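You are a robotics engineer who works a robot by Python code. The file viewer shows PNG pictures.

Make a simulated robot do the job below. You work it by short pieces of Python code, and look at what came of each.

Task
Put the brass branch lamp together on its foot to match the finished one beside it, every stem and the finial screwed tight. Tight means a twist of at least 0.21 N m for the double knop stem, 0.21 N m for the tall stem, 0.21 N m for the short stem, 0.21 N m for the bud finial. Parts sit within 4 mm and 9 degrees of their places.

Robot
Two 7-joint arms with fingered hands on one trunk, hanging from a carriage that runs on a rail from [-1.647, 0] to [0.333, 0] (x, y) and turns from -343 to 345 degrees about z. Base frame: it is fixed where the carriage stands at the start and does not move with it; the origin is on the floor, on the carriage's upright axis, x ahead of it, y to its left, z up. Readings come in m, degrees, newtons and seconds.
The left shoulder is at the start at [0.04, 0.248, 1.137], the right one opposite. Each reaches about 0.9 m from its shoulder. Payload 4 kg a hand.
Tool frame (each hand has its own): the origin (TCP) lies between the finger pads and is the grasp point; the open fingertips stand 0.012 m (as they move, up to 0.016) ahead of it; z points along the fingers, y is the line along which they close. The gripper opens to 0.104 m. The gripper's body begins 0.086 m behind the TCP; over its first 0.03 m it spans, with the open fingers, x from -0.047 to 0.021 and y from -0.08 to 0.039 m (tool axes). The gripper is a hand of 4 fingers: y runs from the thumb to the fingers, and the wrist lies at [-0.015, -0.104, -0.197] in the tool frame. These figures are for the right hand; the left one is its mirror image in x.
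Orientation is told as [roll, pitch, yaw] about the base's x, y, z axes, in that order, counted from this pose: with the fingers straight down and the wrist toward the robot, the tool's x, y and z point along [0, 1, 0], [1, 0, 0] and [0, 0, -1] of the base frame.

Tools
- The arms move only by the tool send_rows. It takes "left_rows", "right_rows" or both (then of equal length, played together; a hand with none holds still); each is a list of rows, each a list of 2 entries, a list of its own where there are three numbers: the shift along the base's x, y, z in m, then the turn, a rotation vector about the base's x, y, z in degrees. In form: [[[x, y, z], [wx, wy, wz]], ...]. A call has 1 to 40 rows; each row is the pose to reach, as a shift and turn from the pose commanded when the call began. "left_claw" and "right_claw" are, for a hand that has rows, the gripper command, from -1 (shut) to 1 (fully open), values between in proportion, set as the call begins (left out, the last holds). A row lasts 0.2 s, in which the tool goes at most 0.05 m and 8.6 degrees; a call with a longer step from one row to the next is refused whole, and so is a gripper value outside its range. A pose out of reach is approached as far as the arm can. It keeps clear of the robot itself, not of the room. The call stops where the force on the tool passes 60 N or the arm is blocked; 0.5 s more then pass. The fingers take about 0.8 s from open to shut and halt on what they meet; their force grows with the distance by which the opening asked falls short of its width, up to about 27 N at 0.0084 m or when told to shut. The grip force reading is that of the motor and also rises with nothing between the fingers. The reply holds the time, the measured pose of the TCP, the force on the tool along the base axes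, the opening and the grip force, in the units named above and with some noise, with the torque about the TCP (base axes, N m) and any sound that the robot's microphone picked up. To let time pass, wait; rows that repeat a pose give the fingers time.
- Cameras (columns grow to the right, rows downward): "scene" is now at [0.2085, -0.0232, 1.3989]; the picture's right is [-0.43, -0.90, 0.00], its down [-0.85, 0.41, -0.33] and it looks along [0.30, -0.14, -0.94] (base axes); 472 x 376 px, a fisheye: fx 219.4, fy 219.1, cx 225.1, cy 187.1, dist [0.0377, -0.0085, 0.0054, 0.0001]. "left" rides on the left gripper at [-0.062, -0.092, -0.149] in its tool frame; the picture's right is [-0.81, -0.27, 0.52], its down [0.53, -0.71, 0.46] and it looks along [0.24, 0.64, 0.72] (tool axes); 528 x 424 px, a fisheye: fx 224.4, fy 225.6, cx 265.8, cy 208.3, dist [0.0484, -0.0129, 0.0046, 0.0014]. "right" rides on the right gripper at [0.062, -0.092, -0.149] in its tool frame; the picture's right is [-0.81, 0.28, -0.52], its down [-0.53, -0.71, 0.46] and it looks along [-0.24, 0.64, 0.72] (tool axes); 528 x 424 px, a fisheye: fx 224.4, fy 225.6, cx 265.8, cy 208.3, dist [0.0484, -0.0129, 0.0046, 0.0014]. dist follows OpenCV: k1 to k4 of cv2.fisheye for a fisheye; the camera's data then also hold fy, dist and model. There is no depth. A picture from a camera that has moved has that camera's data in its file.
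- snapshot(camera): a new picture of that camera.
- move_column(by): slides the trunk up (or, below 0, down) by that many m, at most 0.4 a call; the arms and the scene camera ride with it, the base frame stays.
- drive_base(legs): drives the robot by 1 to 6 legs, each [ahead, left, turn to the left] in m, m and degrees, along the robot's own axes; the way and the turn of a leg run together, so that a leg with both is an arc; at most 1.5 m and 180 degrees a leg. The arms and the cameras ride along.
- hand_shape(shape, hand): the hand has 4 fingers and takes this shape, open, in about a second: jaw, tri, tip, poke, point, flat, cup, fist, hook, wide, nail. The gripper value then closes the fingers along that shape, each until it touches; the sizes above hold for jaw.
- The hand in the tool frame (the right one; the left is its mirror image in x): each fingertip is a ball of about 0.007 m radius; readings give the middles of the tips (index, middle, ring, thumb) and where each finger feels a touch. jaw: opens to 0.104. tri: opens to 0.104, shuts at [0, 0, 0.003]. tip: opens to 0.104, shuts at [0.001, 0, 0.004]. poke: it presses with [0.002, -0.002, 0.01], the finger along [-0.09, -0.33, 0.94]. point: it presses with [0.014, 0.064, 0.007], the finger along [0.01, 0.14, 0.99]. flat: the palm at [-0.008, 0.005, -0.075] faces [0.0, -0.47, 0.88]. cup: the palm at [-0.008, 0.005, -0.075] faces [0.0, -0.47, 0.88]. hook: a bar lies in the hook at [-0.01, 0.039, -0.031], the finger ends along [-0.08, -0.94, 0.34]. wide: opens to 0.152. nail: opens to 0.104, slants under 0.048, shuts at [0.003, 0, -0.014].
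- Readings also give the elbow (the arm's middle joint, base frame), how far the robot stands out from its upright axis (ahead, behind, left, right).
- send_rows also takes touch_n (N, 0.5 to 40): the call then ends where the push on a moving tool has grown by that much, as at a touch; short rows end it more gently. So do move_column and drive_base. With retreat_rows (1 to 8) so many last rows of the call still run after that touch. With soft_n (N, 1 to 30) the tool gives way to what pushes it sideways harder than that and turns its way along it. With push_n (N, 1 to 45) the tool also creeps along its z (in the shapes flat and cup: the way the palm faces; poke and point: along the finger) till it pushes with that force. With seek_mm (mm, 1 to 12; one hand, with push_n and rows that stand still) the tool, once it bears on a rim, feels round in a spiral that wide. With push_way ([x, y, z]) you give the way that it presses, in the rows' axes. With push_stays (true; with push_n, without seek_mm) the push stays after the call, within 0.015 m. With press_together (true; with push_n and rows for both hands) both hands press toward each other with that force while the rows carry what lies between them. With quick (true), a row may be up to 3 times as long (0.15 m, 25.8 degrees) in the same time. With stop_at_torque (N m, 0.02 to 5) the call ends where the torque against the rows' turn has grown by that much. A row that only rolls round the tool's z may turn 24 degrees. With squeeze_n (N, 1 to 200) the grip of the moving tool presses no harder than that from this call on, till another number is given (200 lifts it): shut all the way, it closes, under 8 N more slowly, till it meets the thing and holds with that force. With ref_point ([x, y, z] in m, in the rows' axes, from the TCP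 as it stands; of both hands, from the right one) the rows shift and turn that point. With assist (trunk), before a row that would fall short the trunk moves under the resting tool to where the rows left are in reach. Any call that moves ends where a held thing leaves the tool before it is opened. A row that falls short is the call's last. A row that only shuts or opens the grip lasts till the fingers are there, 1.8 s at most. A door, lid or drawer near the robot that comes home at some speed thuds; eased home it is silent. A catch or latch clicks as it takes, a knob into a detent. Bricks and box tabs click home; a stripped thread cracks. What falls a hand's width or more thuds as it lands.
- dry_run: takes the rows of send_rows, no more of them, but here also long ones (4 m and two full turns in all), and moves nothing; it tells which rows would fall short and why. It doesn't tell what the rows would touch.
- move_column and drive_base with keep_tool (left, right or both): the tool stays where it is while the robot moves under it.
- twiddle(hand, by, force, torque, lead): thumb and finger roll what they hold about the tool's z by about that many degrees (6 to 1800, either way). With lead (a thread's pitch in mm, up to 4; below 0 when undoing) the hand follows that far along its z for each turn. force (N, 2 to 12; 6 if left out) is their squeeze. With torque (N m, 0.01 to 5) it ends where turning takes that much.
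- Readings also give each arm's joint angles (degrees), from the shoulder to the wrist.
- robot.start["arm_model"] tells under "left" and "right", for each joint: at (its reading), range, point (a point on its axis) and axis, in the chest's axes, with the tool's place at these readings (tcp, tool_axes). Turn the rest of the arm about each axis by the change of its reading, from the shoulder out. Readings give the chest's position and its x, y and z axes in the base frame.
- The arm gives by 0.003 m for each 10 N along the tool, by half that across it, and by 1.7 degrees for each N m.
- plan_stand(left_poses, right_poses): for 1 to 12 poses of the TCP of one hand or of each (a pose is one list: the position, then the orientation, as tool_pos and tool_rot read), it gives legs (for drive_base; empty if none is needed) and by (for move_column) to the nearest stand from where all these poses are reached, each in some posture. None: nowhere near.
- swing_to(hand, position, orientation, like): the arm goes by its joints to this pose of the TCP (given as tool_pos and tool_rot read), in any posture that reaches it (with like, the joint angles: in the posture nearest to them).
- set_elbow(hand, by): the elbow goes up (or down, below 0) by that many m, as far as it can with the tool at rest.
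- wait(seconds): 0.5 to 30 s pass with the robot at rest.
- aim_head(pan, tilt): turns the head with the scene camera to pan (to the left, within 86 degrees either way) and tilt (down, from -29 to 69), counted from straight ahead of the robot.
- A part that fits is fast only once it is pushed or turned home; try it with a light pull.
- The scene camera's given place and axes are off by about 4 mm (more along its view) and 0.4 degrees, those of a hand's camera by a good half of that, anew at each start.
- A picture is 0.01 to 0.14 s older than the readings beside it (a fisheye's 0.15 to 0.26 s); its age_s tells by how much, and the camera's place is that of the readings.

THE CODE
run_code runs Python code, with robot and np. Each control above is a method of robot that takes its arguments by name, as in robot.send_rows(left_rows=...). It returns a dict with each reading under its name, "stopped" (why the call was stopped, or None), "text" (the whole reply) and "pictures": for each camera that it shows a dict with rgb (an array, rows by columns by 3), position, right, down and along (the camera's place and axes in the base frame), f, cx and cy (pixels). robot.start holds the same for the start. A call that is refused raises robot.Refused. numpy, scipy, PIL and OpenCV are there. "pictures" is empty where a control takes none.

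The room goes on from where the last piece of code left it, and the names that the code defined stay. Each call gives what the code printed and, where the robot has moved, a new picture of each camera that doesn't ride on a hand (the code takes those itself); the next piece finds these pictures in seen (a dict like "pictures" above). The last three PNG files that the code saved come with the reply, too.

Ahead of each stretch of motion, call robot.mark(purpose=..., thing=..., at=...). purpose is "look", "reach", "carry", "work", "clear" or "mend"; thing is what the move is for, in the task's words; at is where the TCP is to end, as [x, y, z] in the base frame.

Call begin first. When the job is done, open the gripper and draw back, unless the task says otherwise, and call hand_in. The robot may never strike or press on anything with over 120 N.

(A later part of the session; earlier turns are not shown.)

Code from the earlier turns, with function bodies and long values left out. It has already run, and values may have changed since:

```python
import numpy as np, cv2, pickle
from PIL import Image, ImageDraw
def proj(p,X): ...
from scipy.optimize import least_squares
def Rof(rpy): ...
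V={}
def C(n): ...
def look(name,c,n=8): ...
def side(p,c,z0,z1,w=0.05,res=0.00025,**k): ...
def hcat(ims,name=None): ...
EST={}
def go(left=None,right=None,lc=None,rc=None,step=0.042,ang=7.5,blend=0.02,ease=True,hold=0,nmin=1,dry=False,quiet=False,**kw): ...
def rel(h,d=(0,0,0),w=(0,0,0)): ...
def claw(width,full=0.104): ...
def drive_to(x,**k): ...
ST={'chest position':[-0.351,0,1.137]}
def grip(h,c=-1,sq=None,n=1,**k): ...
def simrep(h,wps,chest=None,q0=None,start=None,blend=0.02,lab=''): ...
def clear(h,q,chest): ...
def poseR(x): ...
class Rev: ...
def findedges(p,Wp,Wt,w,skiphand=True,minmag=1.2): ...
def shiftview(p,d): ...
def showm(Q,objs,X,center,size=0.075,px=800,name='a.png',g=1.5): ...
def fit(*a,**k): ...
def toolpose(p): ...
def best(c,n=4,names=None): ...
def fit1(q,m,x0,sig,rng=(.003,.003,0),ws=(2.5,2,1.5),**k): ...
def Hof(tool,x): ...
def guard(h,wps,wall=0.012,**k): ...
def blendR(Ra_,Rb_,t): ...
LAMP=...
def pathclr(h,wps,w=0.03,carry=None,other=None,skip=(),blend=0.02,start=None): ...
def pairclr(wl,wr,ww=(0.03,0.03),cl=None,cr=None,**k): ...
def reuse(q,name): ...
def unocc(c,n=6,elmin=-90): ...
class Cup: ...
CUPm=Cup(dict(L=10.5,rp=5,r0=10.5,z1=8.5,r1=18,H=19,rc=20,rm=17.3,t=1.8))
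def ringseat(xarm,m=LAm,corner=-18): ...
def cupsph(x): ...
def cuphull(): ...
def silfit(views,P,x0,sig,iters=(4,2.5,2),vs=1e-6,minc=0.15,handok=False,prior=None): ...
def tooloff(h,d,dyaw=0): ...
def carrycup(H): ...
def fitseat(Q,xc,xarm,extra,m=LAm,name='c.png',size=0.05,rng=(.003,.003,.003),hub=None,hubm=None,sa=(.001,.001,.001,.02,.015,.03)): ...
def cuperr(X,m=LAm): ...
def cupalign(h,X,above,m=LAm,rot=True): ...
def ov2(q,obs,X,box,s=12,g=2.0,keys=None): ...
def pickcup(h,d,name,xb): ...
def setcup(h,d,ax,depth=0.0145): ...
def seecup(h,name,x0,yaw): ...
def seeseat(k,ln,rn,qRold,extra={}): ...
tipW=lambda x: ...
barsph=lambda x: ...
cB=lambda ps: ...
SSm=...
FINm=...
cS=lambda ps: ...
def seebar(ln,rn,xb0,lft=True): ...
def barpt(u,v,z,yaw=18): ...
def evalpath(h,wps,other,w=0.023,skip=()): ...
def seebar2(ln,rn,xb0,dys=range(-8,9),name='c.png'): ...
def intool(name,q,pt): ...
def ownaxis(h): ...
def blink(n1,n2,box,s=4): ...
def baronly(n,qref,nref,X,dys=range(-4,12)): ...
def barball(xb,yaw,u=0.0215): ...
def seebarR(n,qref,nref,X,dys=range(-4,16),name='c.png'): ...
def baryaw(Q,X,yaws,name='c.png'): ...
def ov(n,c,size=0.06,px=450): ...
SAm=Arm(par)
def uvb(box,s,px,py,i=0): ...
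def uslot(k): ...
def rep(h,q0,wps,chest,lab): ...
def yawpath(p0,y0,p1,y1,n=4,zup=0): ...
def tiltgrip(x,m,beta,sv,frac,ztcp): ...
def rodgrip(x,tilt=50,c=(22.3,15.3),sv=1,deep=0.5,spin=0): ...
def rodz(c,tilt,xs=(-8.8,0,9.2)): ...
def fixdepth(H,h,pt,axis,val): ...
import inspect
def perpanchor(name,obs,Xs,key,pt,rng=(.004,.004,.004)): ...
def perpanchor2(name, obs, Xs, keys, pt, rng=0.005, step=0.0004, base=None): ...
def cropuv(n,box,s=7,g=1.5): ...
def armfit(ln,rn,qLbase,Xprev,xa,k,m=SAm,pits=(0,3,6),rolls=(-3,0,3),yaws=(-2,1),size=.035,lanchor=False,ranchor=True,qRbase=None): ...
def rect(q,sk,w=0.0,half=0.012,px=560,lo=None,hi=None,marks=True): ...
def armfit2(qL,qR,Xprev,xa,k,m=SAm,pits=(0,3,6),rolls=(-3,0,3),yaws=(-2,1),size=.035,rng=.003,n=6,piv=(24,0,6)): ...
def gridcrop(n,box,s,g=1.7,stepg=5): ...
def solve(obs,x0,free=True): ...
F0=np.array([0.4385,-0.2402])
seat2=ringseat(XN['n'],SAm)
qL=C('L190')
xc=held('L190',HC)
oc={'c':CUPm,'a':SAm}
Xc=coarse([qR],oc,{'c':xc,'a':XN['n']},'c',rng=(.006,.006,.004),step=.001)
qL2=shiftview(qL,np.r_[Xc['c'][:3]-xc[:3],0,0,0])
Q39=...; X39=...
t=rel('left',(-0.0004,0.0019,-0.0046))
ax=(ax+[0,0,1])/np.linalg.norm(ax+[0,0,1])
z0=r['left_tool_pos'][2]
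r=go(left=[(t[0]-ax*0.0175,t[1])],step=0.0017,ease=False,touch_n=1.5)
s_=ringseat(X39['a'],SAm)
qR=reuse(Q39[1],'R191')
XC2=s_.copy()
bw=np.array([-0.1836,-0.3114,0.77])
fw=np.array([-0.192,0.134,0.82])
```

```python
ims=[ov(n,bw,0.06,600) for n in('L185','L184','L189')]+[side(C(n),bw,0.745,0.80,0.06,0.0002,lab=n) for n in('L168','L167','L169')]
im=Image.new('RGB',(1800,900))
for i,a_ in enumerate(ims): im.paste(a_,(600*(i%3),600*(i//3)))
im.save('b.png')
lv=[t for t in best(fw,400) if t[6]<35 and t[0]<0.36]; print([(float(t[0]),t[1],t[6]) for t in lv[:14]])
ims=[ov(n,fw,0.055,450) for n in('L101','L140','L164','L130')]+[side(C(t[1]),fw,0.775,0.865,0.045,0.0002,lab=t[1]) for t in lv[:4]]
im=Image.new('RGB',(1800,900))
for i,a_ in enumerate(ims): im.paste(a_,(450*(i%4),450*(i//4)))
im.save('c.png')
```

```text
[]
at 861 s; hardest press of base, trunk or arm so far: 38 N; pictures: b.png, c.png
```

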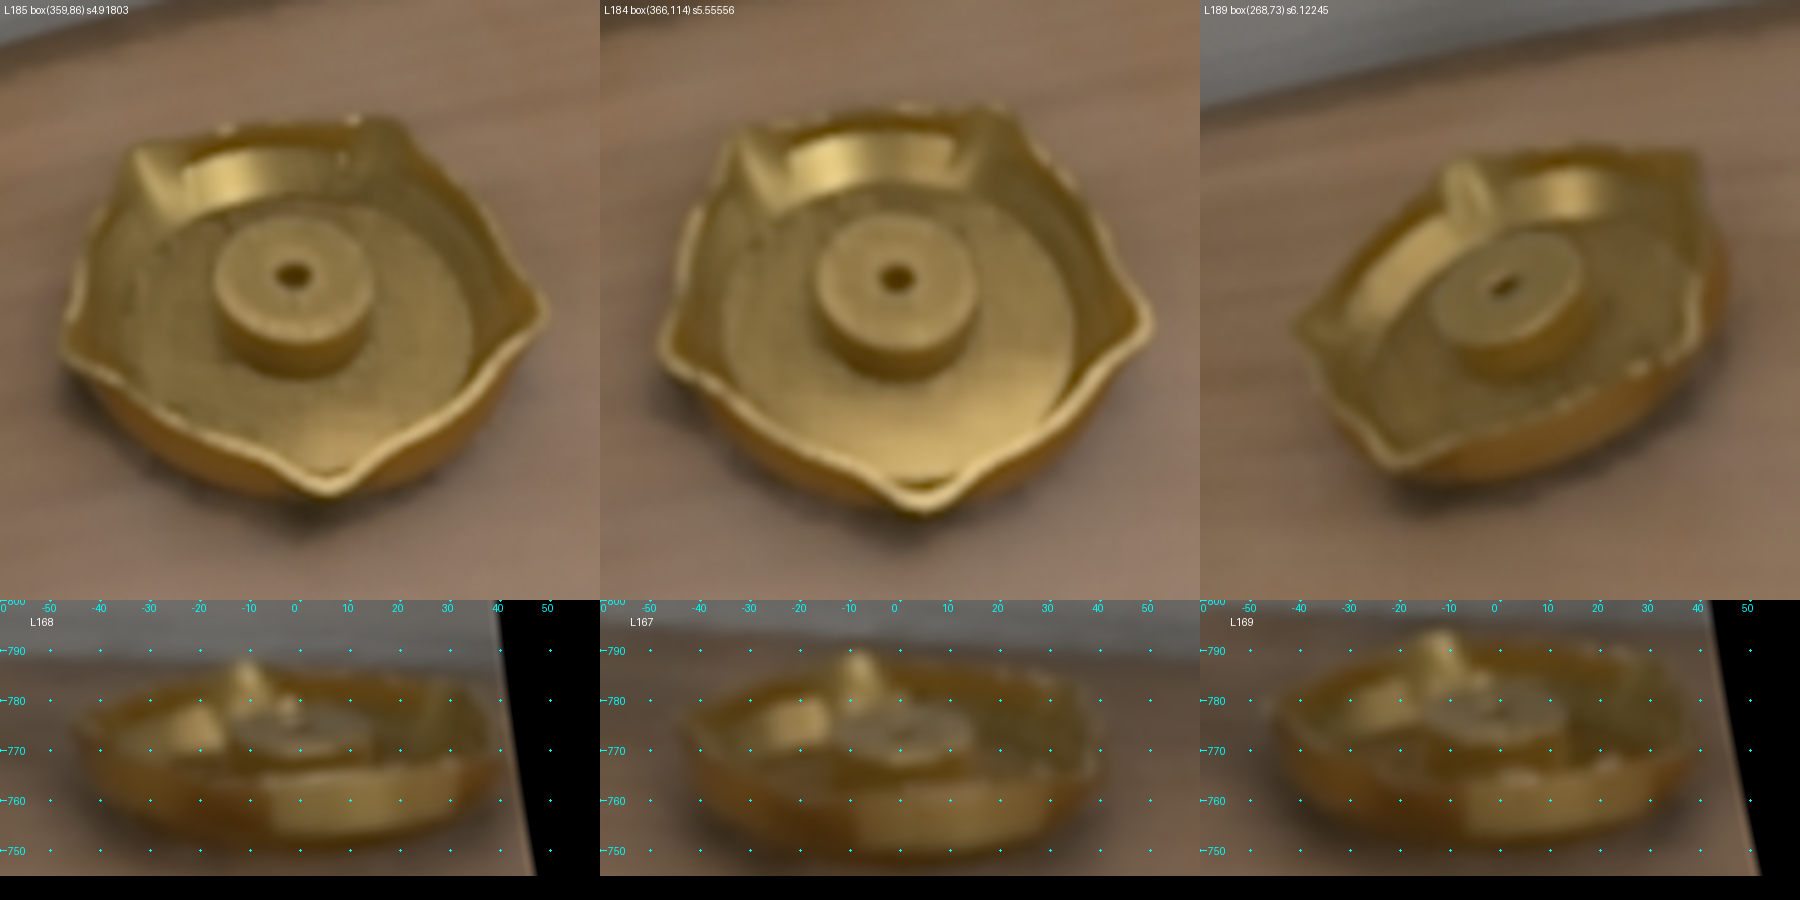

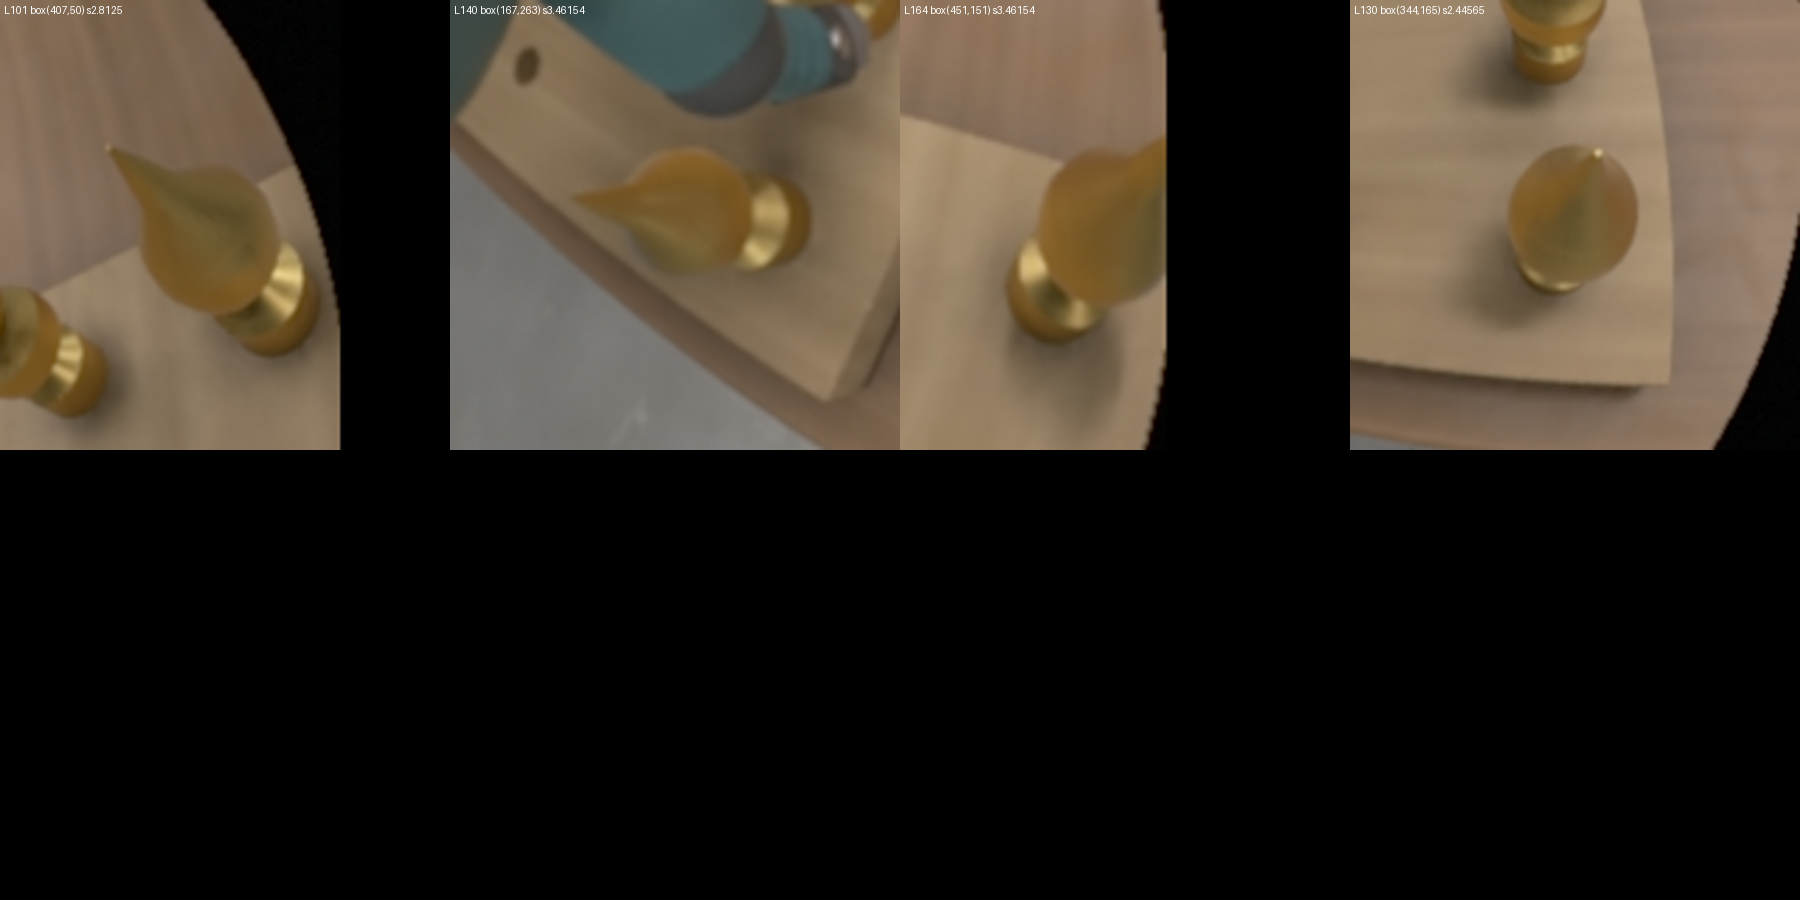

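```python
class Bowl:
    def __init__(s,**k):
        s.par=dict(rb=15.,hb=16.,hf=6.,rf=31.,H=18.5,rm=39.5,rc=45.7,wp=15.,z1=6.,r1=37.5,r0=16.,rh=3.4,t=1.8); s.par.update(k)
    def rimr(s,th):
        p=s.par; d=np.abs((np.degrees(th)+36)%72-36); return (p['rm']+(p['rc']-p['rm'])*np.clip(1-d/p['wp'],0,1)**1.4)/1e3
    def inside(s,P):
        p=s.par; r=np.hypot(P[...,0],P[...,1])*1e3; z=P[...,2]*1e3
        ro=np.interp(z,[0,p['z1'],p['H']],[p['r0'],p['r1'],p['rm']])-.4; ri=np.interp(z,[p['hf']-.4,p['hf']-.39,p['H']],[0,p['rf'],p['rm']-p['t']])
        return ((z>.4)&(z<p['H']-.4)&(r<ro)&(r>=ri))|((z>.4)&(z<p['hb']-.4)&(r<p['rb']-.4)&(r>p['rh']+.4))
    def curves(s,cam):
        p={k:v/1e3 for k,v in s.par.items()}; o=[]
        def circ(r,z,n,a0=0,a1=2*np.pi):
            t=np.linspace(a0,a1,n,endpoint=False); o.append((np.c_[r*np.cos(t),r*np.sin(t),z+0*t],np.c_[-np.sin(t),np.cos(t),0*t]))
        az=np.arctan2(cam[1],cam[0])
        circ(p['rb'],p['hb'],48); circ(p['rh'],p['hb'],14); circ(p['rb'],p['hf'],20,az-1.4,az+1.4); circ(p['rf'],p['hf'],60)
        t=np.linspace(0,2*np.pi,120,endpoint=False)+.026; f=lambda t:np.c_[s.rimr(t)*np.cos(t),s.rimr(t)*np.sin(t),p['H']+0*t]; T=f(t+.003)-f(t-.003); o.append((f(t),T/np.linalg.norm(T,axis=1)[:,None]))
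        circ(p['r1'],p['z1'],40,az-1.35,az+1.35); circ(p['r0'],0,16,az-1.3,az+1.3)
        for sg in(-1,1):
            a=az+sg*np.arccos(np.clip(p['rb']/np.hypot(cam[0],cam[1]),0,1)); z=np.linspace(p['hf']+.001,p['hb']-.001,4); o.append((np.c_[p['rb']*np.cos(a)+0*z,p['rb']*np.sin(a)+0*z,z],np.tile([0,0,1.],(4,1))))
        return o
    def pts(s,cam):
        o=s.curves(cam); return np.vstack([a for a,b in o]),np.vstack([b for a,b in o])
BOWLm=Bowl(); xB=np.array([-0.1836,-0.3114,0.759,0,0,np.radians(8.5)])
nms=['L185','L184','L189','L134','L133','L188','L167','L168']; vws=[]
for n in nms:
    q=perpanchor2(n,{'b':BOWLm},{'b':xB},('b',),xB[:3]+[0,0,.012],rng=.007,step=.0006); vws.append(q)
def visidx(q,m,x):
    R=poseR(x); P,T=m.pts((q['position']-x[:3])@R); W=P@R.T+x[:3]; d=q['position']-W; d/=np.linalg.norm(d,axis=1)[:,None]
    S=W[:,None]+d[:,None]*np.arange(0.001,0.1,0.0007)[None,:,None]; return ~m.inside((S-x[:3])@R).any(1)
keys=['rb','hb','hf','rf','H','rm','rc','wp','z1','r1','rh']; p0=np.array([BOWLm.par[k] for k in keys]); sg=np.array([1,1.5,1.5,2,1,1.5,1.5,3,2,2,.5]); z=np.zeros(len(keys)+1+3*len(vws))
def unp(z):
    m=Bowl(**dict(zip(keys,p0+z[:len(keys)]*sg))); x=xB.copy(); x[5]+=z[len(keys)]*.03
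    return m,x,[shiftview(q,np.r_[z[len(keys)+1+3*j:len(keys)+4+3*j]*.0015,0,0,0]) for j,q in enumerate(vws)]
for w in(3,2.5,2,1.5,1.2):
    m,x,Q=unp(z); D=[]
    for j,q in enumerate(Q):
        R=poseR(x); P,T=m.pts((q['position']-x[:3])@R); e,nn,ok=findedges(q,P@R.T+x[:3],T@R.T,w,False); ok&=visidx(q,m,x); D.append((ok,e,nn))
    def res(z):
        m,x,Q=unp(z); R=poseR(x); r=[]
        for q,(ok,e,nn) in zip(Q,D):
            P,T=m.pts((q['position']-x[:3])@R); r.append(((proj(q,P[ok]@R.T+x[:3])-e[ok])*nn[ok]).sum(1))
        r=np.concatenate(r); c=max(.45,w/4); return np.r_[np.sign(r)*np.sqrt(np.log1p((r/c)**2))*c/.8,z]
    z=least_squares(res,z,method='lm').x
BOWLm,xB,Q=unp(z); print({k:round(float(v),1) for k,v in BOWLm.par.items()},np.degrees(xB[5])); print([np.round((q['position']-C(n)['position'])*1e3,1) for q,n in zip(Q,nms)])
showm([Q[0],Q[2],Q[6]],{'b':BOWLm},{'b':xB},xB[:3]+[0,0,.01],size=.055,px=620,name='c.png');
```

```text
L185 shift [-1.7  1.2 -0.5] score 937
L184 shift [-2.3  1.4 -0.5] score 989
L189 shift [3.1 0.4 1.8] score 783
L134 shift [-1.9 -0.7  0.3] score 781
L133 shift [ 0.4  0.2 -0.1] score 898
L188 shift [3.7 0.5 1.6] score 851
L167 shift [-1.3 -0.8  1.5] score 640
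L168 shift [-1.3 -0.5  1. ] score 673
{'rb': 14.8, 'hb': 16.2, 'hf': 5.0, 'rf': 33.1, 'H': 17.5, 'rm': 39.1, 'rc': 45.7, 'wp': 19.1, 'z1': 9.1, 'r1': 40.4, 'r0': 16.0, 'rh': 2.5, 't': 1.8} 8.940525842916731
[array([-1.9, -0.7, -2.9]), array([-1.1,  4.1,  2.5]), array([ 3.1, -1. ,  0.3]), array([-1. , -2.3, -1.3]), array([-0.2,  2. ,  1.6]), array([ 4.1, -0.3,  0.2]), array([-1.1,  0.2,  2.1]), array([-0.5, -0.3,  1.4])]
at 861 s; hardest press of base, trunk or arm so far: 38 N; pictures: c.png
```

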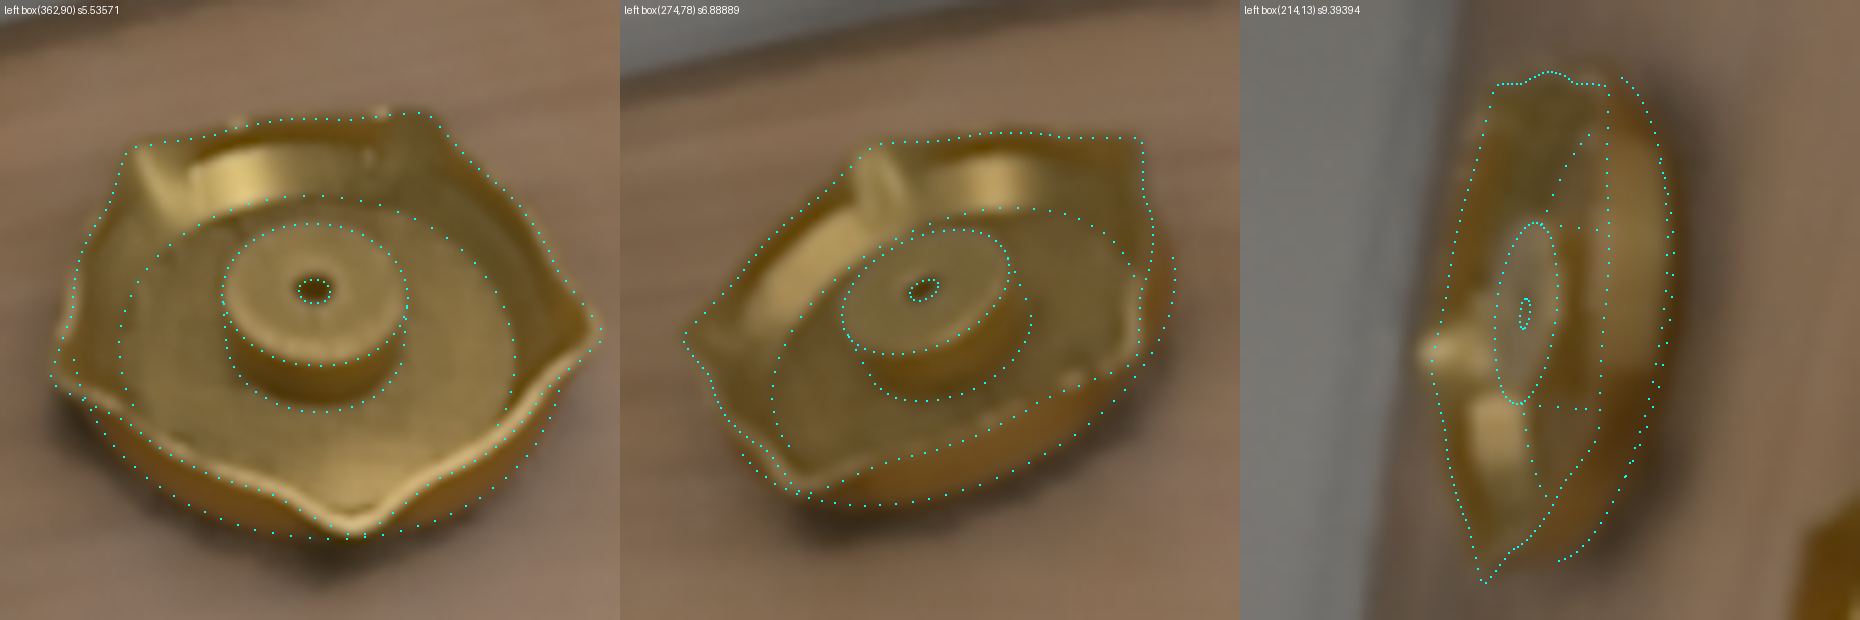

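```python
BOWLm.par.update(z1=7.,r1=39.3,rm=39.4,rh=3.0,H=17.7)
xFin=np.array([-0.192,0.134,0.783,0,0,0])
gB=(xB[:3]+[0,0,0.0165],Rof([0,0,-63.3]))
qR0=ST['right_joint angles']; qL0=ST['left_joint angles']; ch0=np.array(ST['chest position'])
for bx in(-0.40,-0.46,-0.52,-0.58):
    ch=np.array([bx,0,ch0[2]]); dx=bx-ch0[0]
    for yaw in(-63.3,8.7):
        g_=(gB[0],Rof([0,0,yaw]))
        simrep('right',[(np.array([-0.11,-0.2,0.9]),Rof([0,0,yaw*0.6])),(g_[0]+[0,0,0.05],g_[1]),g_],chest=ch,q0=qR0,lab='%.2f yaw %.0f'%(bx,yaw))
    for yaw in(-40,0,30):
        g_=(xFin[:3]+[0,0,0.0365],Rof([0,0,yaw]))
        simrep('left',[(g_[0]+[0,0,0.07],g_[1]),g_],chest=ch,q0=qL0,lab='%.2f yaw %.0f'%(bx,yaw))
```

```text
-0.40 yaw -63 right clr wall/table/lamp [0.097 0.103 0.228] end elbow [-0.525 -0.231  1.185] q [-36.  -3.  -1.  94. -49. -50.  92.] margin j2 20
-0.40 yaw 9 right clr wall/table/lamp [-0.012  0.103  0.228] end elbow [-0.52  -0.404  1.228] q [-40.  30. -12.  94.  -5. -13.  30.] margin j1 20
-0.40 yaw -40 left clr wall/table/lamp [0.475 0.119 0.435] end elbow [-0.436  0.445  1.217] q [-22.  41. -47. 105. -11. -25.  30.] margin j4 22
-0.40 yaw 0 left clr wall/table/lamp [0.475 0.122 0.435] end elbow [-0.487  0.384  1.198] q [-30.  28. -43. 104. -42. -46.  75.] margin j4 22
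-0.40 yaw 30 left clr wall/table/lamp [0.426 0.12  0.435] end elbow [-0.492  0.334  1.18 ] q [-29.  19. -43. 101. -48. -66.  96.] margin j4 24
-0.46 yaw -63 right clr wall/table/lamp [0.098 0.103 0.283] end elbow [-0.541 -0.235  1.163] q [-27.  -2.  -2.  89. -46. -53.  89.] margin j2 21
-0.46 yaw 9 right clr wall/table/lamp [-0.012  0.103  0.283] end elbow [-0.538 -0.41   1.209] q [-31.  31. -16.  91.   3. -17.  25.] margin j1 30
-0.46 yaw -40 left clr wall/table/lamp [0.475 0.119 0.483] end elbow [-0.458  0.439  1.204] q [-13.  40. -49. 101.   2. -27.  22.] margin j4 26
-0.46 yaw 0 left clr wall/table/lamp [0.475 0.122 0.483] end elbow [-0.515  0.373  1.18 ] q [-23.  26. -41. 101. -34. -46.  67.] margin j4 25
-0.46 yaw 30 left clr wall/table/lamp [0.426 0.12  0.483] end elbow [-0.518  0.32   1.163] q [-22.  16. -41.  98. -43. -65.  90.] margin j4 27
-0.52 yaw -63 right clr wall/table/lamp [0.102 0.103 0.339] end elbow [-0.55  -0.24   1.147] q [-18.  -1.  -2.  83. -44. -56.  87.] margin j2 22
-0.52 yaw 9 right clr wall/table/lamp [-0.013  0.103  0.339] end elbow [-0.553 -0.409  1.192] q [-21.  31. -19.  85.  10. -20.  19.] margin j4 38
-0.52 yaw -40 left clr wall/table/lamp [0.475 0.119 0.532] end elbow [-0.479  0.428  1.194] q [ -4.  38. -50.  96.  13. -28.  14.] margin j4 31
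-0.52 yaw 0 left clr wall/table/lamp [0.475 0.122 0.532] end elbow [-0.538  0.36   1.165] q [-15.  24. -40.  97. -26. -46.  61.] margin j4 30
-0.52 yaw 30 left clr wall/table/lamp [0.426 0.12  0.532] end elbow [-0.539  0.306  1.15 ] q [-15.  14. -39.  93. -38. -65.  85.] margin j4 30
-0.58 yaw -63 right clr wall/table/lamp [0.105 0.103 0.396] end elbow [-0.554 -0.244  1.14 ] q [ -8.  -1.  -3.  75. -42. -58.  86.] margin j2 22
-0.58 yaw 9 right clr wall/table/lamp [-0.012  0.103  0.396] end elbow [-0.565 -0.401  1.179] q [-11.  30. -22.  78.  17. -22.  14.] margin j2 41
-0.58 yaw -40 left clr wall/table/lamp [0.475 0.119 0.584] end elbow [-0.499  0.412  1.187] q [  4.  34. -51.  88.  24. -29.   5.] margin j4 34
-0.58 yaw 0 left clr wall/table/lamp [0.475 0.122 0.584] end elbow [-0.556  0.345  1.155] q [ -7.  21. -39.  90. -20. -46.  55.] margin j4 33
-0.58 yaw 30 left clr wall/table/lamp [0.426 0.12  0.584] end elbow [-0.555  0.291  1.143] q [ -7.  11. -37.  86. -34. -63.  81.] margin j4 33
at 861 s; hardest press of base, trunk or arm so far: 38 N; pictures: none, as the robot has not moved
```

```python
BX=-0.46; dx=ch0[0]-BX
pR=(gB[0]+[dx,0,0.05],gB[1]); pL=(xFin[:3]+[dx,0,0.112],Rof([0,0,5]))
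up=rel('left',(-0.004,0,0.032))
wL=[up,(np.array([0.22,0.07,1.04]),blendR(up[1],pL[1],0.4)),pL]
wR=[(np.array([0.33,-0.105,1.0]),blendR(EST['right'][1],pR[1],0.3)),(np.array([0.2,-0.2,0.93]),blendR(EST['right'][1],pR[1],0.7)),pR]
guard('right',wR); simrep('left',wL)
pathclr('left',wL,w=0.046,skip=('uc2',),blend=0.015); pathclr('right',wR,w=0.096,blend=0.015)
pairclr(wL,wR,ww=(0.046,0.096),blend=0.015); go(left=wL,right=wR,blend=0.015,dry=True);
```

```text
right clr [0.039 0.153 0.057] q [-31.  -0.  -3. 101. -42. -60.  84.] elb [-0.26  -0.246  1.173] margin j2 23 min|j6| 52
 left clr wall/table/lamp [0.475 0.222 0.274] end elbow [-0.215  0.397  1.193] q [-24.  31. -42. 117. -30. -60.  68.] margin j4 17
left hand-lamp/fin/zmin[/load-lamp/zmin][/other] [0.011 0.16  0.884] at [0.   0.   0.99]
right hand-lamp/fin/zmin[/load-lamp/zmin][/other] [0.05  0.042 0.814] at [0.   0.39 0.99]
16 rows; hand-hand [ 43  45  56  63  72  86  93  96 101 108 119 142 168 195 222 229]
16 rows: every row is in reach
left fingertips at the last pose, as now bent (base frame): [[0.132, 0.126, 0.892], [0.134, 0.143, 0.892], [0.104, 0.158, 0.961], [0.089, 0.13, 0.892]]
right fingertips at the last pose, as now bent (base frame): [[0.139, -0.331, 0.822], [0.123, -0.34, 0.822], [0.094, -0.317, 0.882], [0.108, -0.289, 0.823]]
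at 864 s; hardest press of base, trunk or arm so far: 38 N; pictures: scene
```

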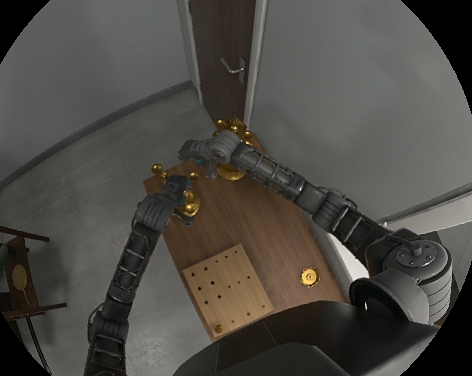

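```python
robot.mark(purpose='clear',thing='cup on the near short arm',at=[float(v) for v in up[0]])
r=grip('left',claw(0.046),n=2)
look('R192','right')
robot.mark(purpose='reach',thing='bowl (right hand) and bud finial (left hand)',at=[float(v) for v in gB[0]])
r=go(left=wL,right=wR,blend=0.015,rc=claw(0.098))
chest=np.array(ST['chest position'])
for bx in np.linspace(chest[0],BX,7): print(np.round(clear('right',np.array(ST['right_joint angles']),np.array([bx,0,chest[2]])),3),end=' ')
```

```text
t 865.2 stopped: None chest [-0.1569, -0.0004, 1.4657]
  left [0.3, 0.013, 1.0373] [1.6, -0.7, -35.0] F [0.3, 0.5, -0.3] T [-0.02, -0.01, -0.01] w 0.0462 g 0.1 tri q [17.2, 22.1, -47.3, 109.8, 15.5, -68.3, 18.0] elb [-0.0061, 0.3478, 1.1755]
  > left_mean force: [0.27, 0.0, 0.26]
  > left joints allow a turn about the tool's z of: [200.0, -80.0]
  tips [[-0.0094, 0.0304, 0.0039], [0.0083, 0.0301, 0.0037], [0.0246, -0.0067, -0.0552], [-0.0001, -0.0307, 0.0033]]
t 868.9 stopped: None chest [-0.1569, -0.0005, 1.4659]
  left [0.1116, 0.1323, 0.895] [0.1, -0.1, 4.8] F [0.0, 0.2, 0.4] T [0.01, 0.01, 0.03] w 0.0456 g 0.1 tri q [-24.0, 30.9, -42.5, 116.9, -30.7, -60.3, 67.5] elb [-0.2127, 0.3973, 1.1905]
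  right [0.1192, -0.3131, 0.8254] [-0.1, -0.1, -63.3] F [1.1, -0.3, 1.5] T [0.03, -0.01, -0.03] w 0.0981 g 0.1 tri q [-29.6, 11.5, -12.5, 101.4, -36.0, -67.4, 93.4] elb [-0.2483, -0.3072, 1.1722]
  > left joints allow a turn about the tool's z of: [300.0, -80.0]
  > right joints allow a turn about the tool's z of: [60.0, -360.0]
[0.109 0.155 0.216] [0.109 0.155 0.264] [0.109 0.155 0.313] [0.109 0.155 0.363] [0.109 0.155 0.412] [0.109 0.155 0.462] [0.109 0.155 0.512]
at 869 s; hardest press of base, trunk or arm so far: 38 N; pictures: scene
```

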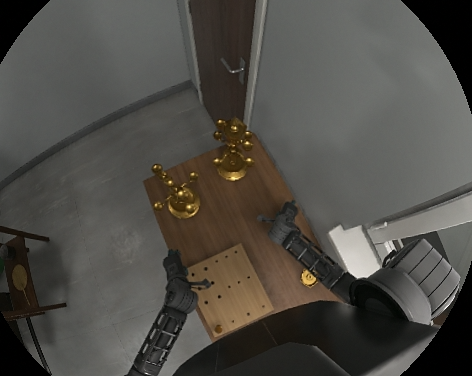

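```python
r=drive_to(BX)
look('R193','right'); look('L193','left')
qB=perpanchor2('R193',{'b':BOWLm},{'b':xB},('b',),xB[:3]+[0,0,.012],rng=.008,step=.0006)
xb1=fit1(C('R193'),BOWLm,xB-np.r_[qB['position']-C('R193')['position'],0,0,0],[.003,.003,.002,.002,.002,.05],rng=None,skiphand=True)
print('bowl in tool',np.round(Hof(toolpose(V['R193']),xb1)[0]*1e3,1))
a_=showm([C('R193')],{'b':BOWLm},{'b':xb1},xb1[:3]+[0,0,.01],size=.07,px=850,name=None)
b_=showm([C('L193')],{'f':FINm},{'f':xFin},xFin[:3]+[0,0,.035],size=.06,px=850,name=None)
hcat([a_,b_],'c.png');
```

```text
t 871.3 stopped: None chest [-0.4614, 0.0008, 1.4647]
  left [-0.1922, 0.1343, 0.8952] [0.2, -0.1, 4.8] F [0.3, -0.6, 0.0] T [-0.02, -0.02, 0.02] w 0.0456 g 0.0 tri q [-24.0, 30.9, -42.6, 117.0, -30.7, -60.4, 67.4] elb [-0.5184, 0.3972, 1.1902]
  right [-0.1846, -0.3105, 0.8259] [0.0, 0.0, -63.3] F [0.3, 0.5, 0.2] T [-0.02, 0.01, 0.01] w 0.0981 g 0.0 tri q [-29.6, 11.5, -12.5, 101.4, -36.0, -67.3, 93.4] elb [-0.5557, -0.3058, 1.1701]
R193 shift [-0.4 -0.1  0.1] score 894
  a [-0.1829 -0.3102  0.7613] tilt [ 0.  -0.   9.1] sd [0.1 0.3 0.6] [0.1 0.1 0.6]
  pts [(0, 'a', 252, 0.37)]
bowl in tool [ 2.  -0.4 62.3]
at 871 s; hardest press of base, trunk or arm so far: 38 N; pictures: scene, c.png
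```

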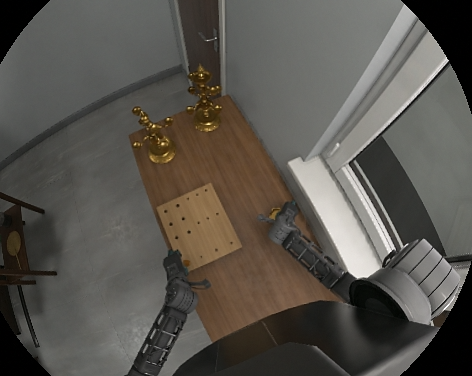

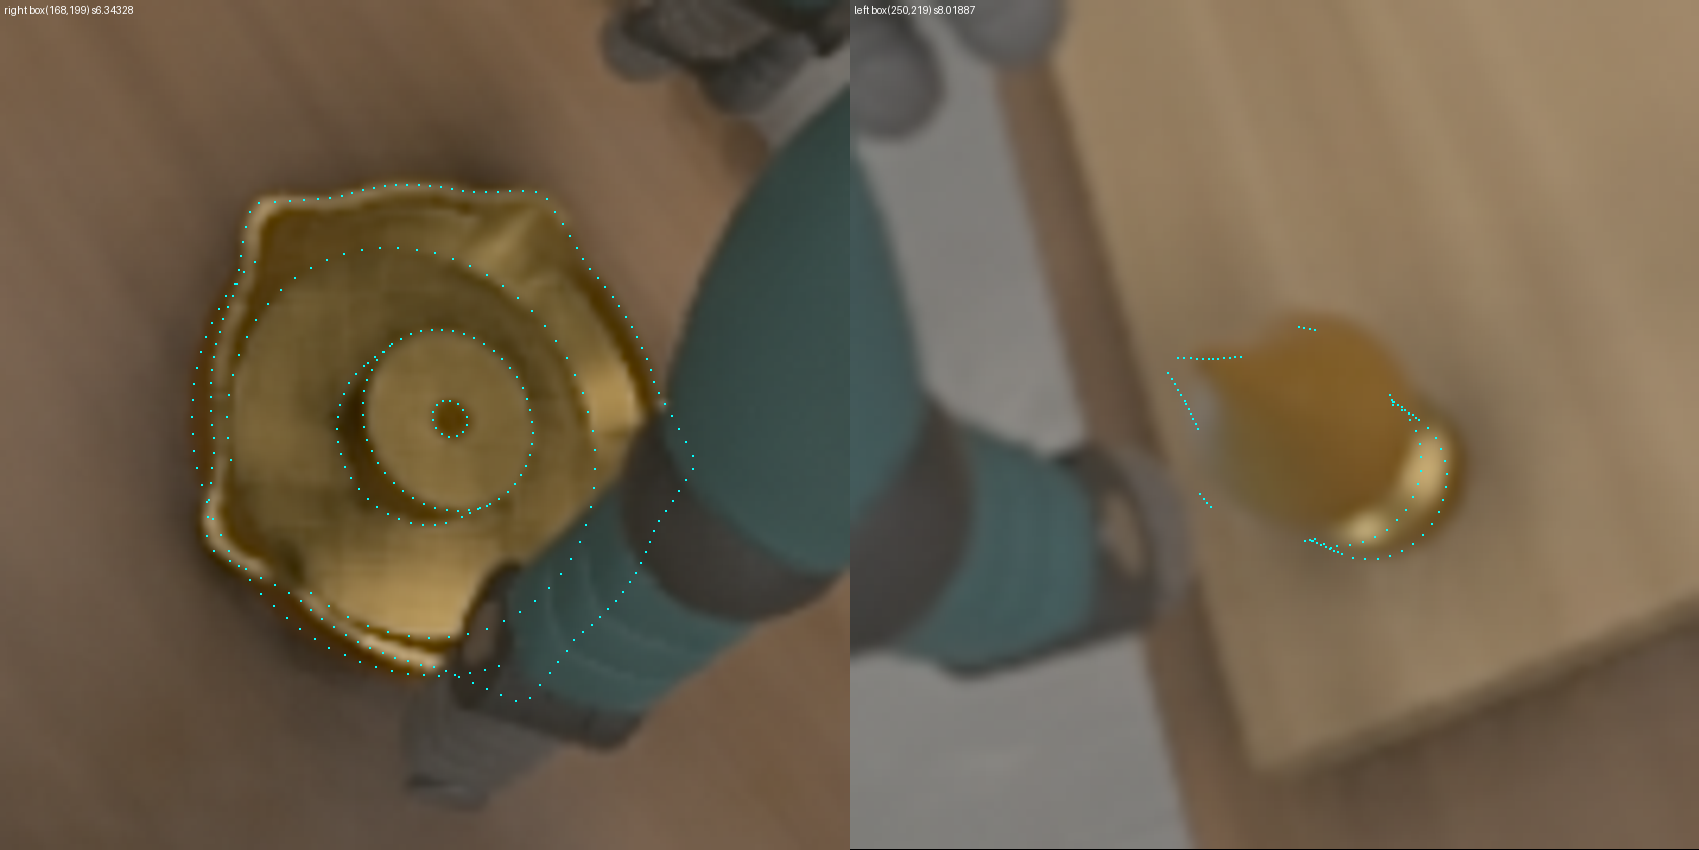

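```python
ims=[side(C(n),F0,1.05,1.16,0.035,0.00014,lab=n) for n in('R139','R164')]+[side(C('L140'),xFin[:2],0.76,0.87,0.035,0.00014,lab='L140')]
hcat(ims,'b.png'); print(vars(SSm))
```

```text
{'pr': array([[0.    , 0.0118],
       [0.0133, 0.0118],
       [0.021 , 0.007 ],
       [0.022 , 0.007 ],
       [0.0245, 0.0115],
       [0.0285, 0.0148],
       [0.033 , 0.0148],
       [0.037 , 0.0115],
       [0.0405, 0.007 ],
       [0.043 , 0.007 ],
       [0.0465, 0.0124],
       [0.05  , 0.0124],
       [0.05  , 0.003 ],
       [0.075 , 0.003 ]]), 'cr': array([[0.    , 0.0118],
       [0.0133, 0.0118],
       [0.05  , 0.0124],
       [0.075 , 0.003 ]]), 'so': array([[0.    , 0.0118],
       [0.0133, 0.0118],
       [0.021 , 0.007 ],
       [0.022 , 0.007 ],
       [0.0245, 0.0115],
       [0.0285, 0.0148],
       [0.033 , 0.0148],
       [0.037 , 0.0115],
       [0.0405, 0.007 ],
       [0.043 , 0.007 ],
       [0.0465, 0.0124],
       [0.05  , 0.0124],
       [0.05  , 0.003 ],
       [0.075 , 0.003 ]]), 'sil': None}
at 871 s; hardest press of base, trunk or arm so far: 38 N; pictures: b.png
```

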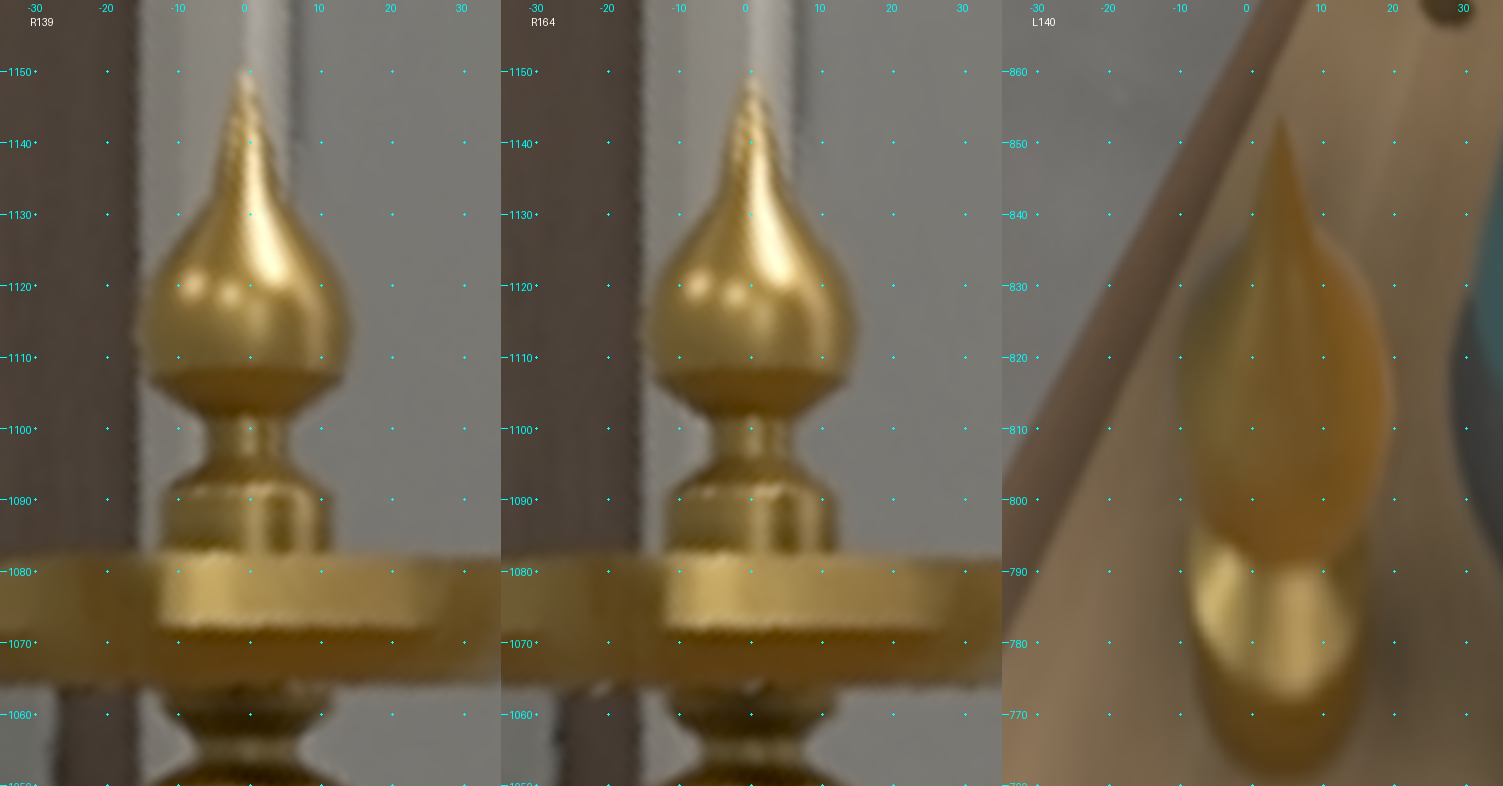

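```python
prF=np.array([(0,11.8),(12,11.8),(16.5,6),(22,6),(27,13.8),(30,14.6),(33.5,14.9),(37,14.4),(40,13.3),(42.5,12),(45,10.3),(47.5,8.3),(50,6.5),(55,4.6),(60,3.6),(65,2.2),(71,0.3)])/1e3
FINm.pr=prF; FINm.so=prF; BOWLm.par['r0']=30.
class FinM:
    def inside(s,P):
        r=np.hypot(P[...,0],P[...,1]); z=P[...,2]; return (z>.0003)&(z<.071)&(r<np.interp(z,prF[:,0],prF[:,1])-.0005)
    def pts(s,cam):
        P=[];T=[]; az=np.arctan2(cam[1],cam[0]); D=np.hypot(cam[0],cam[1])
        zz=np.r_[np.arange(.001,.012,.0015),np.arange(.0125,.0265,.0015),np.arange(.0272,.05,.0004),np.arange(.05,.069,.0015)]; f=lambda z:np.interp(z,prF[:,0],prF[:,1]); last={1:None,-1:None}
        for z in zz:
            r=f(z); h=.002 if .029<z<.048 else .0002; dr=(f(z+h)-f(z-h))/(2*h); c=(r+dr*(cam[2]-z))/D
            if abs(c)>=1: continue
            for sg in(1,-1):
                a=az+sg*np.arccos(c); p=np.array([r*np.cos(a),r*np.sin(a),z])
                if last[sg] is not None and np.linalg.norm(p-last[sg])<.0014: continue
                last[sg]=p; n=np.array([np.cos(a),np.sin(a),-dr]); t=np.cross(n,cam-p); P.append(p); T.append(t/np.linalg.norm(t))
        for z,r,w,n in((0,.0118,1.5,22),(.012,.0118,1.5,22),(.027,.0138,1.5,24)):
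            for a in np.linspace(az-w,az+w,n): P.append([r*np.cos(a),r*np.sin(a),z]); T.append([-np.sin(a),np.cos(a),0])
        return np.array(P),np.array(T)
FINm2=FinM()
q=C('L193'); xf1=fit1(q,FINm2,xFin,[.003,.003,.0002,.002,.002],rng=(.005,.005,0))
FH=np.array([[r*np.cos(t),r*np.sin(t),z] for z,r in prF for t in np.linspace(0,2*np.pi,48,endpoint=False)])
xf2,_=silfit([q],FH,xf1,[.003,.003,.0002,.002,.002,1e-4])
for x_ in(xf1,xf2): print(np.round(Hof(toolpose(V['L193']),x_)[0]*1e3,1))
showm([q],{'f':FINm2},{'f':xf1},xFin[:3]+[0,0,.035],size=.045,px=800,name='c.png');
print(np.round(toolpose(V['L193'])[0],4),np.round(EST['left'][0],4),np.round(toolpose(V['R193'])[0],4),np.round(EST['right'][0],4))
```

```text
a [-0.1922  0.1302  0.783 ] tilt [-0. -0. -0.] sd [0.2 0.2 0.2] [0.1 0.1 0. ]
  pts [(0, 'a', 130, 0.44)]
sil [-0.1925  0.1296  0.783 ] [-0. -0. -0.] n [58] bias px -0.54 rms 0.36
[ -4.3  -0.6 111.4]
[ -4.8  -0.9 111.4]
[-0.1922  0.134   0.8944] [-0.1922  0.1343  0.8952] [-0.1845 -0.3114  0.8236] [-0.1846 -0.3105  0.8259]
at 871 s; hardest press of base, trunk or arm so far: 38 N; pictures: c.png
```

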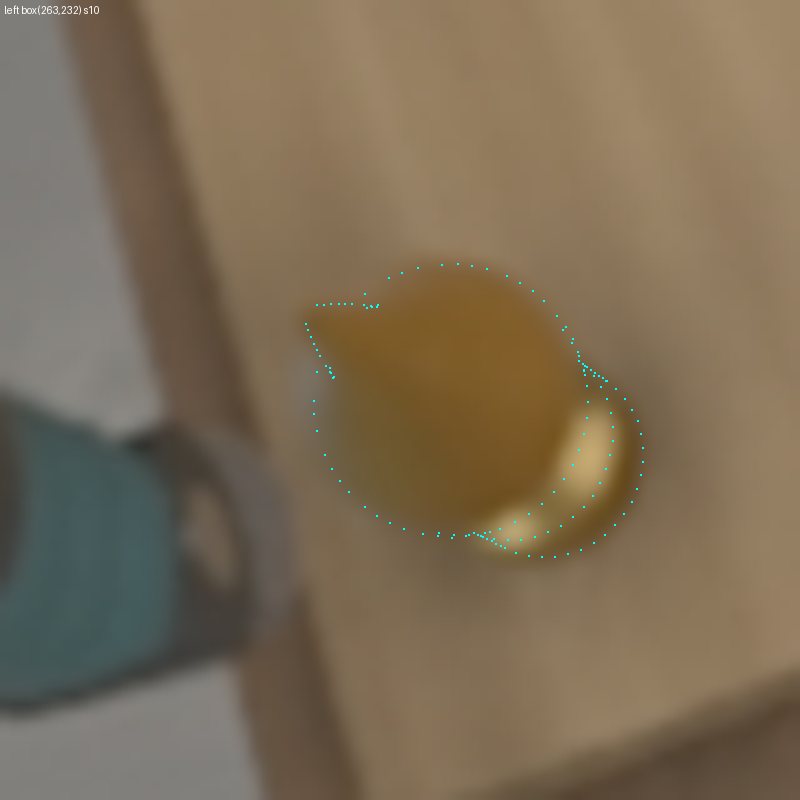

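```python
wL=[tooloff('left',(-4.2,-1.2,35)),tooloff('left',(-4.2,-1.2,75.2))]
wR=[tooloff('right',(1.4,0.0,25)),tooloff('right',(1.4,0.0,50.0))]
guard('right',wR)
r=go(left=wL,right=wR,step=0.018,hold=1,blend=0.008)
look('R194','right'); look('L194','left')
xb2=fit1(C('R194'),BOWLm,np.r_[xb1[:2],0.7595,xb1[3:]],[.003,.003,.0003,.002,.002,.05],rng=(.004,.004,0),skiphand=True)
xf3=fit1(C('L194'),FINm2,xf1,[.003,.003,.0002,.002,.002],rng=(.005,.005,0),skiphand=True)
print('bowl',np.round(Hof(toolpose(V['R194']),xb2)[0]*1e3,1),'finial',np.round(Hof(toolpose(V['L194']),xf3)[0]*1e3,1))
a_=showm([C('R194')],{'b':BOWLm},{'b':xb2},xb2[:3]+[0,0,.01],size=.07,px=850,name=None)
b_=showm([C('L194')],{'f':FINm2},{'f':xf3},xf3[:3]+[0,0,.03],size=.05,px=850,name=None)
hcat([a_,b_],'c.png');
```

```text
right clr [0.096 0.103 0.508] q [-25.  10. -13.  90. -39. -61.  99.] elb [-0.532 -0.298  1.162] margin j2 33 min|j6| 61
t 873.2 stopped: None chest [-0.4618, 0.0007, 1.4643]
  left [-0.1926, 0.1288, 0.8198] [0.2, -0.1, 4.8] F [-0.2, -0.4, 0.1] T [0.0, 0.01, -0.02] w 0.0456 g 0.1 tri q [-21.4, 25.5, -43.4, 101.2, -36.1, -51.1, 73.1] elb [-0.5082, 0.3683, 1.1729]
  right [-0.1845, -0.3109, 0.7752] [0.0, 0.0, -63.3] F [0.7, -0.5, -0.8] T [0.01, 0.02, 0.02] w 0.097 g 0.0 tri q [-24.6, 12.9, -16.4, 89.7, -36.8, -63.2, 100.9] elb [-0.5261, -0.3138, 1.1638]
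  > left joints allow a turn about the tool's z of: [100.0, -70.0]
  > right joints allow a turn about the tool's z of: [130.0, -360.0]
  a [-0.1832 -0.3115  0.7596] tilt [ 0.  -0.   8.5] sd [0.1 0.2 0.3] [0.1 0.1 0.5]
  pts [(0, 'a', 190, 0.44)]
  a [-0.1916  0.1295  0.783 ] tilt [-0. -0. -0.] sd [0.2 0.2 0.2] [0.1 0.1 0. ]
  pts [(0, 'a', 101, 0.45)]
bowl [ 0.5  1.4 15.1] finial [-0.4  0.6 36.3]
at 873 s; hardest press of base, trunk or arm so far: 38 N; pictures: scene, c.png
```

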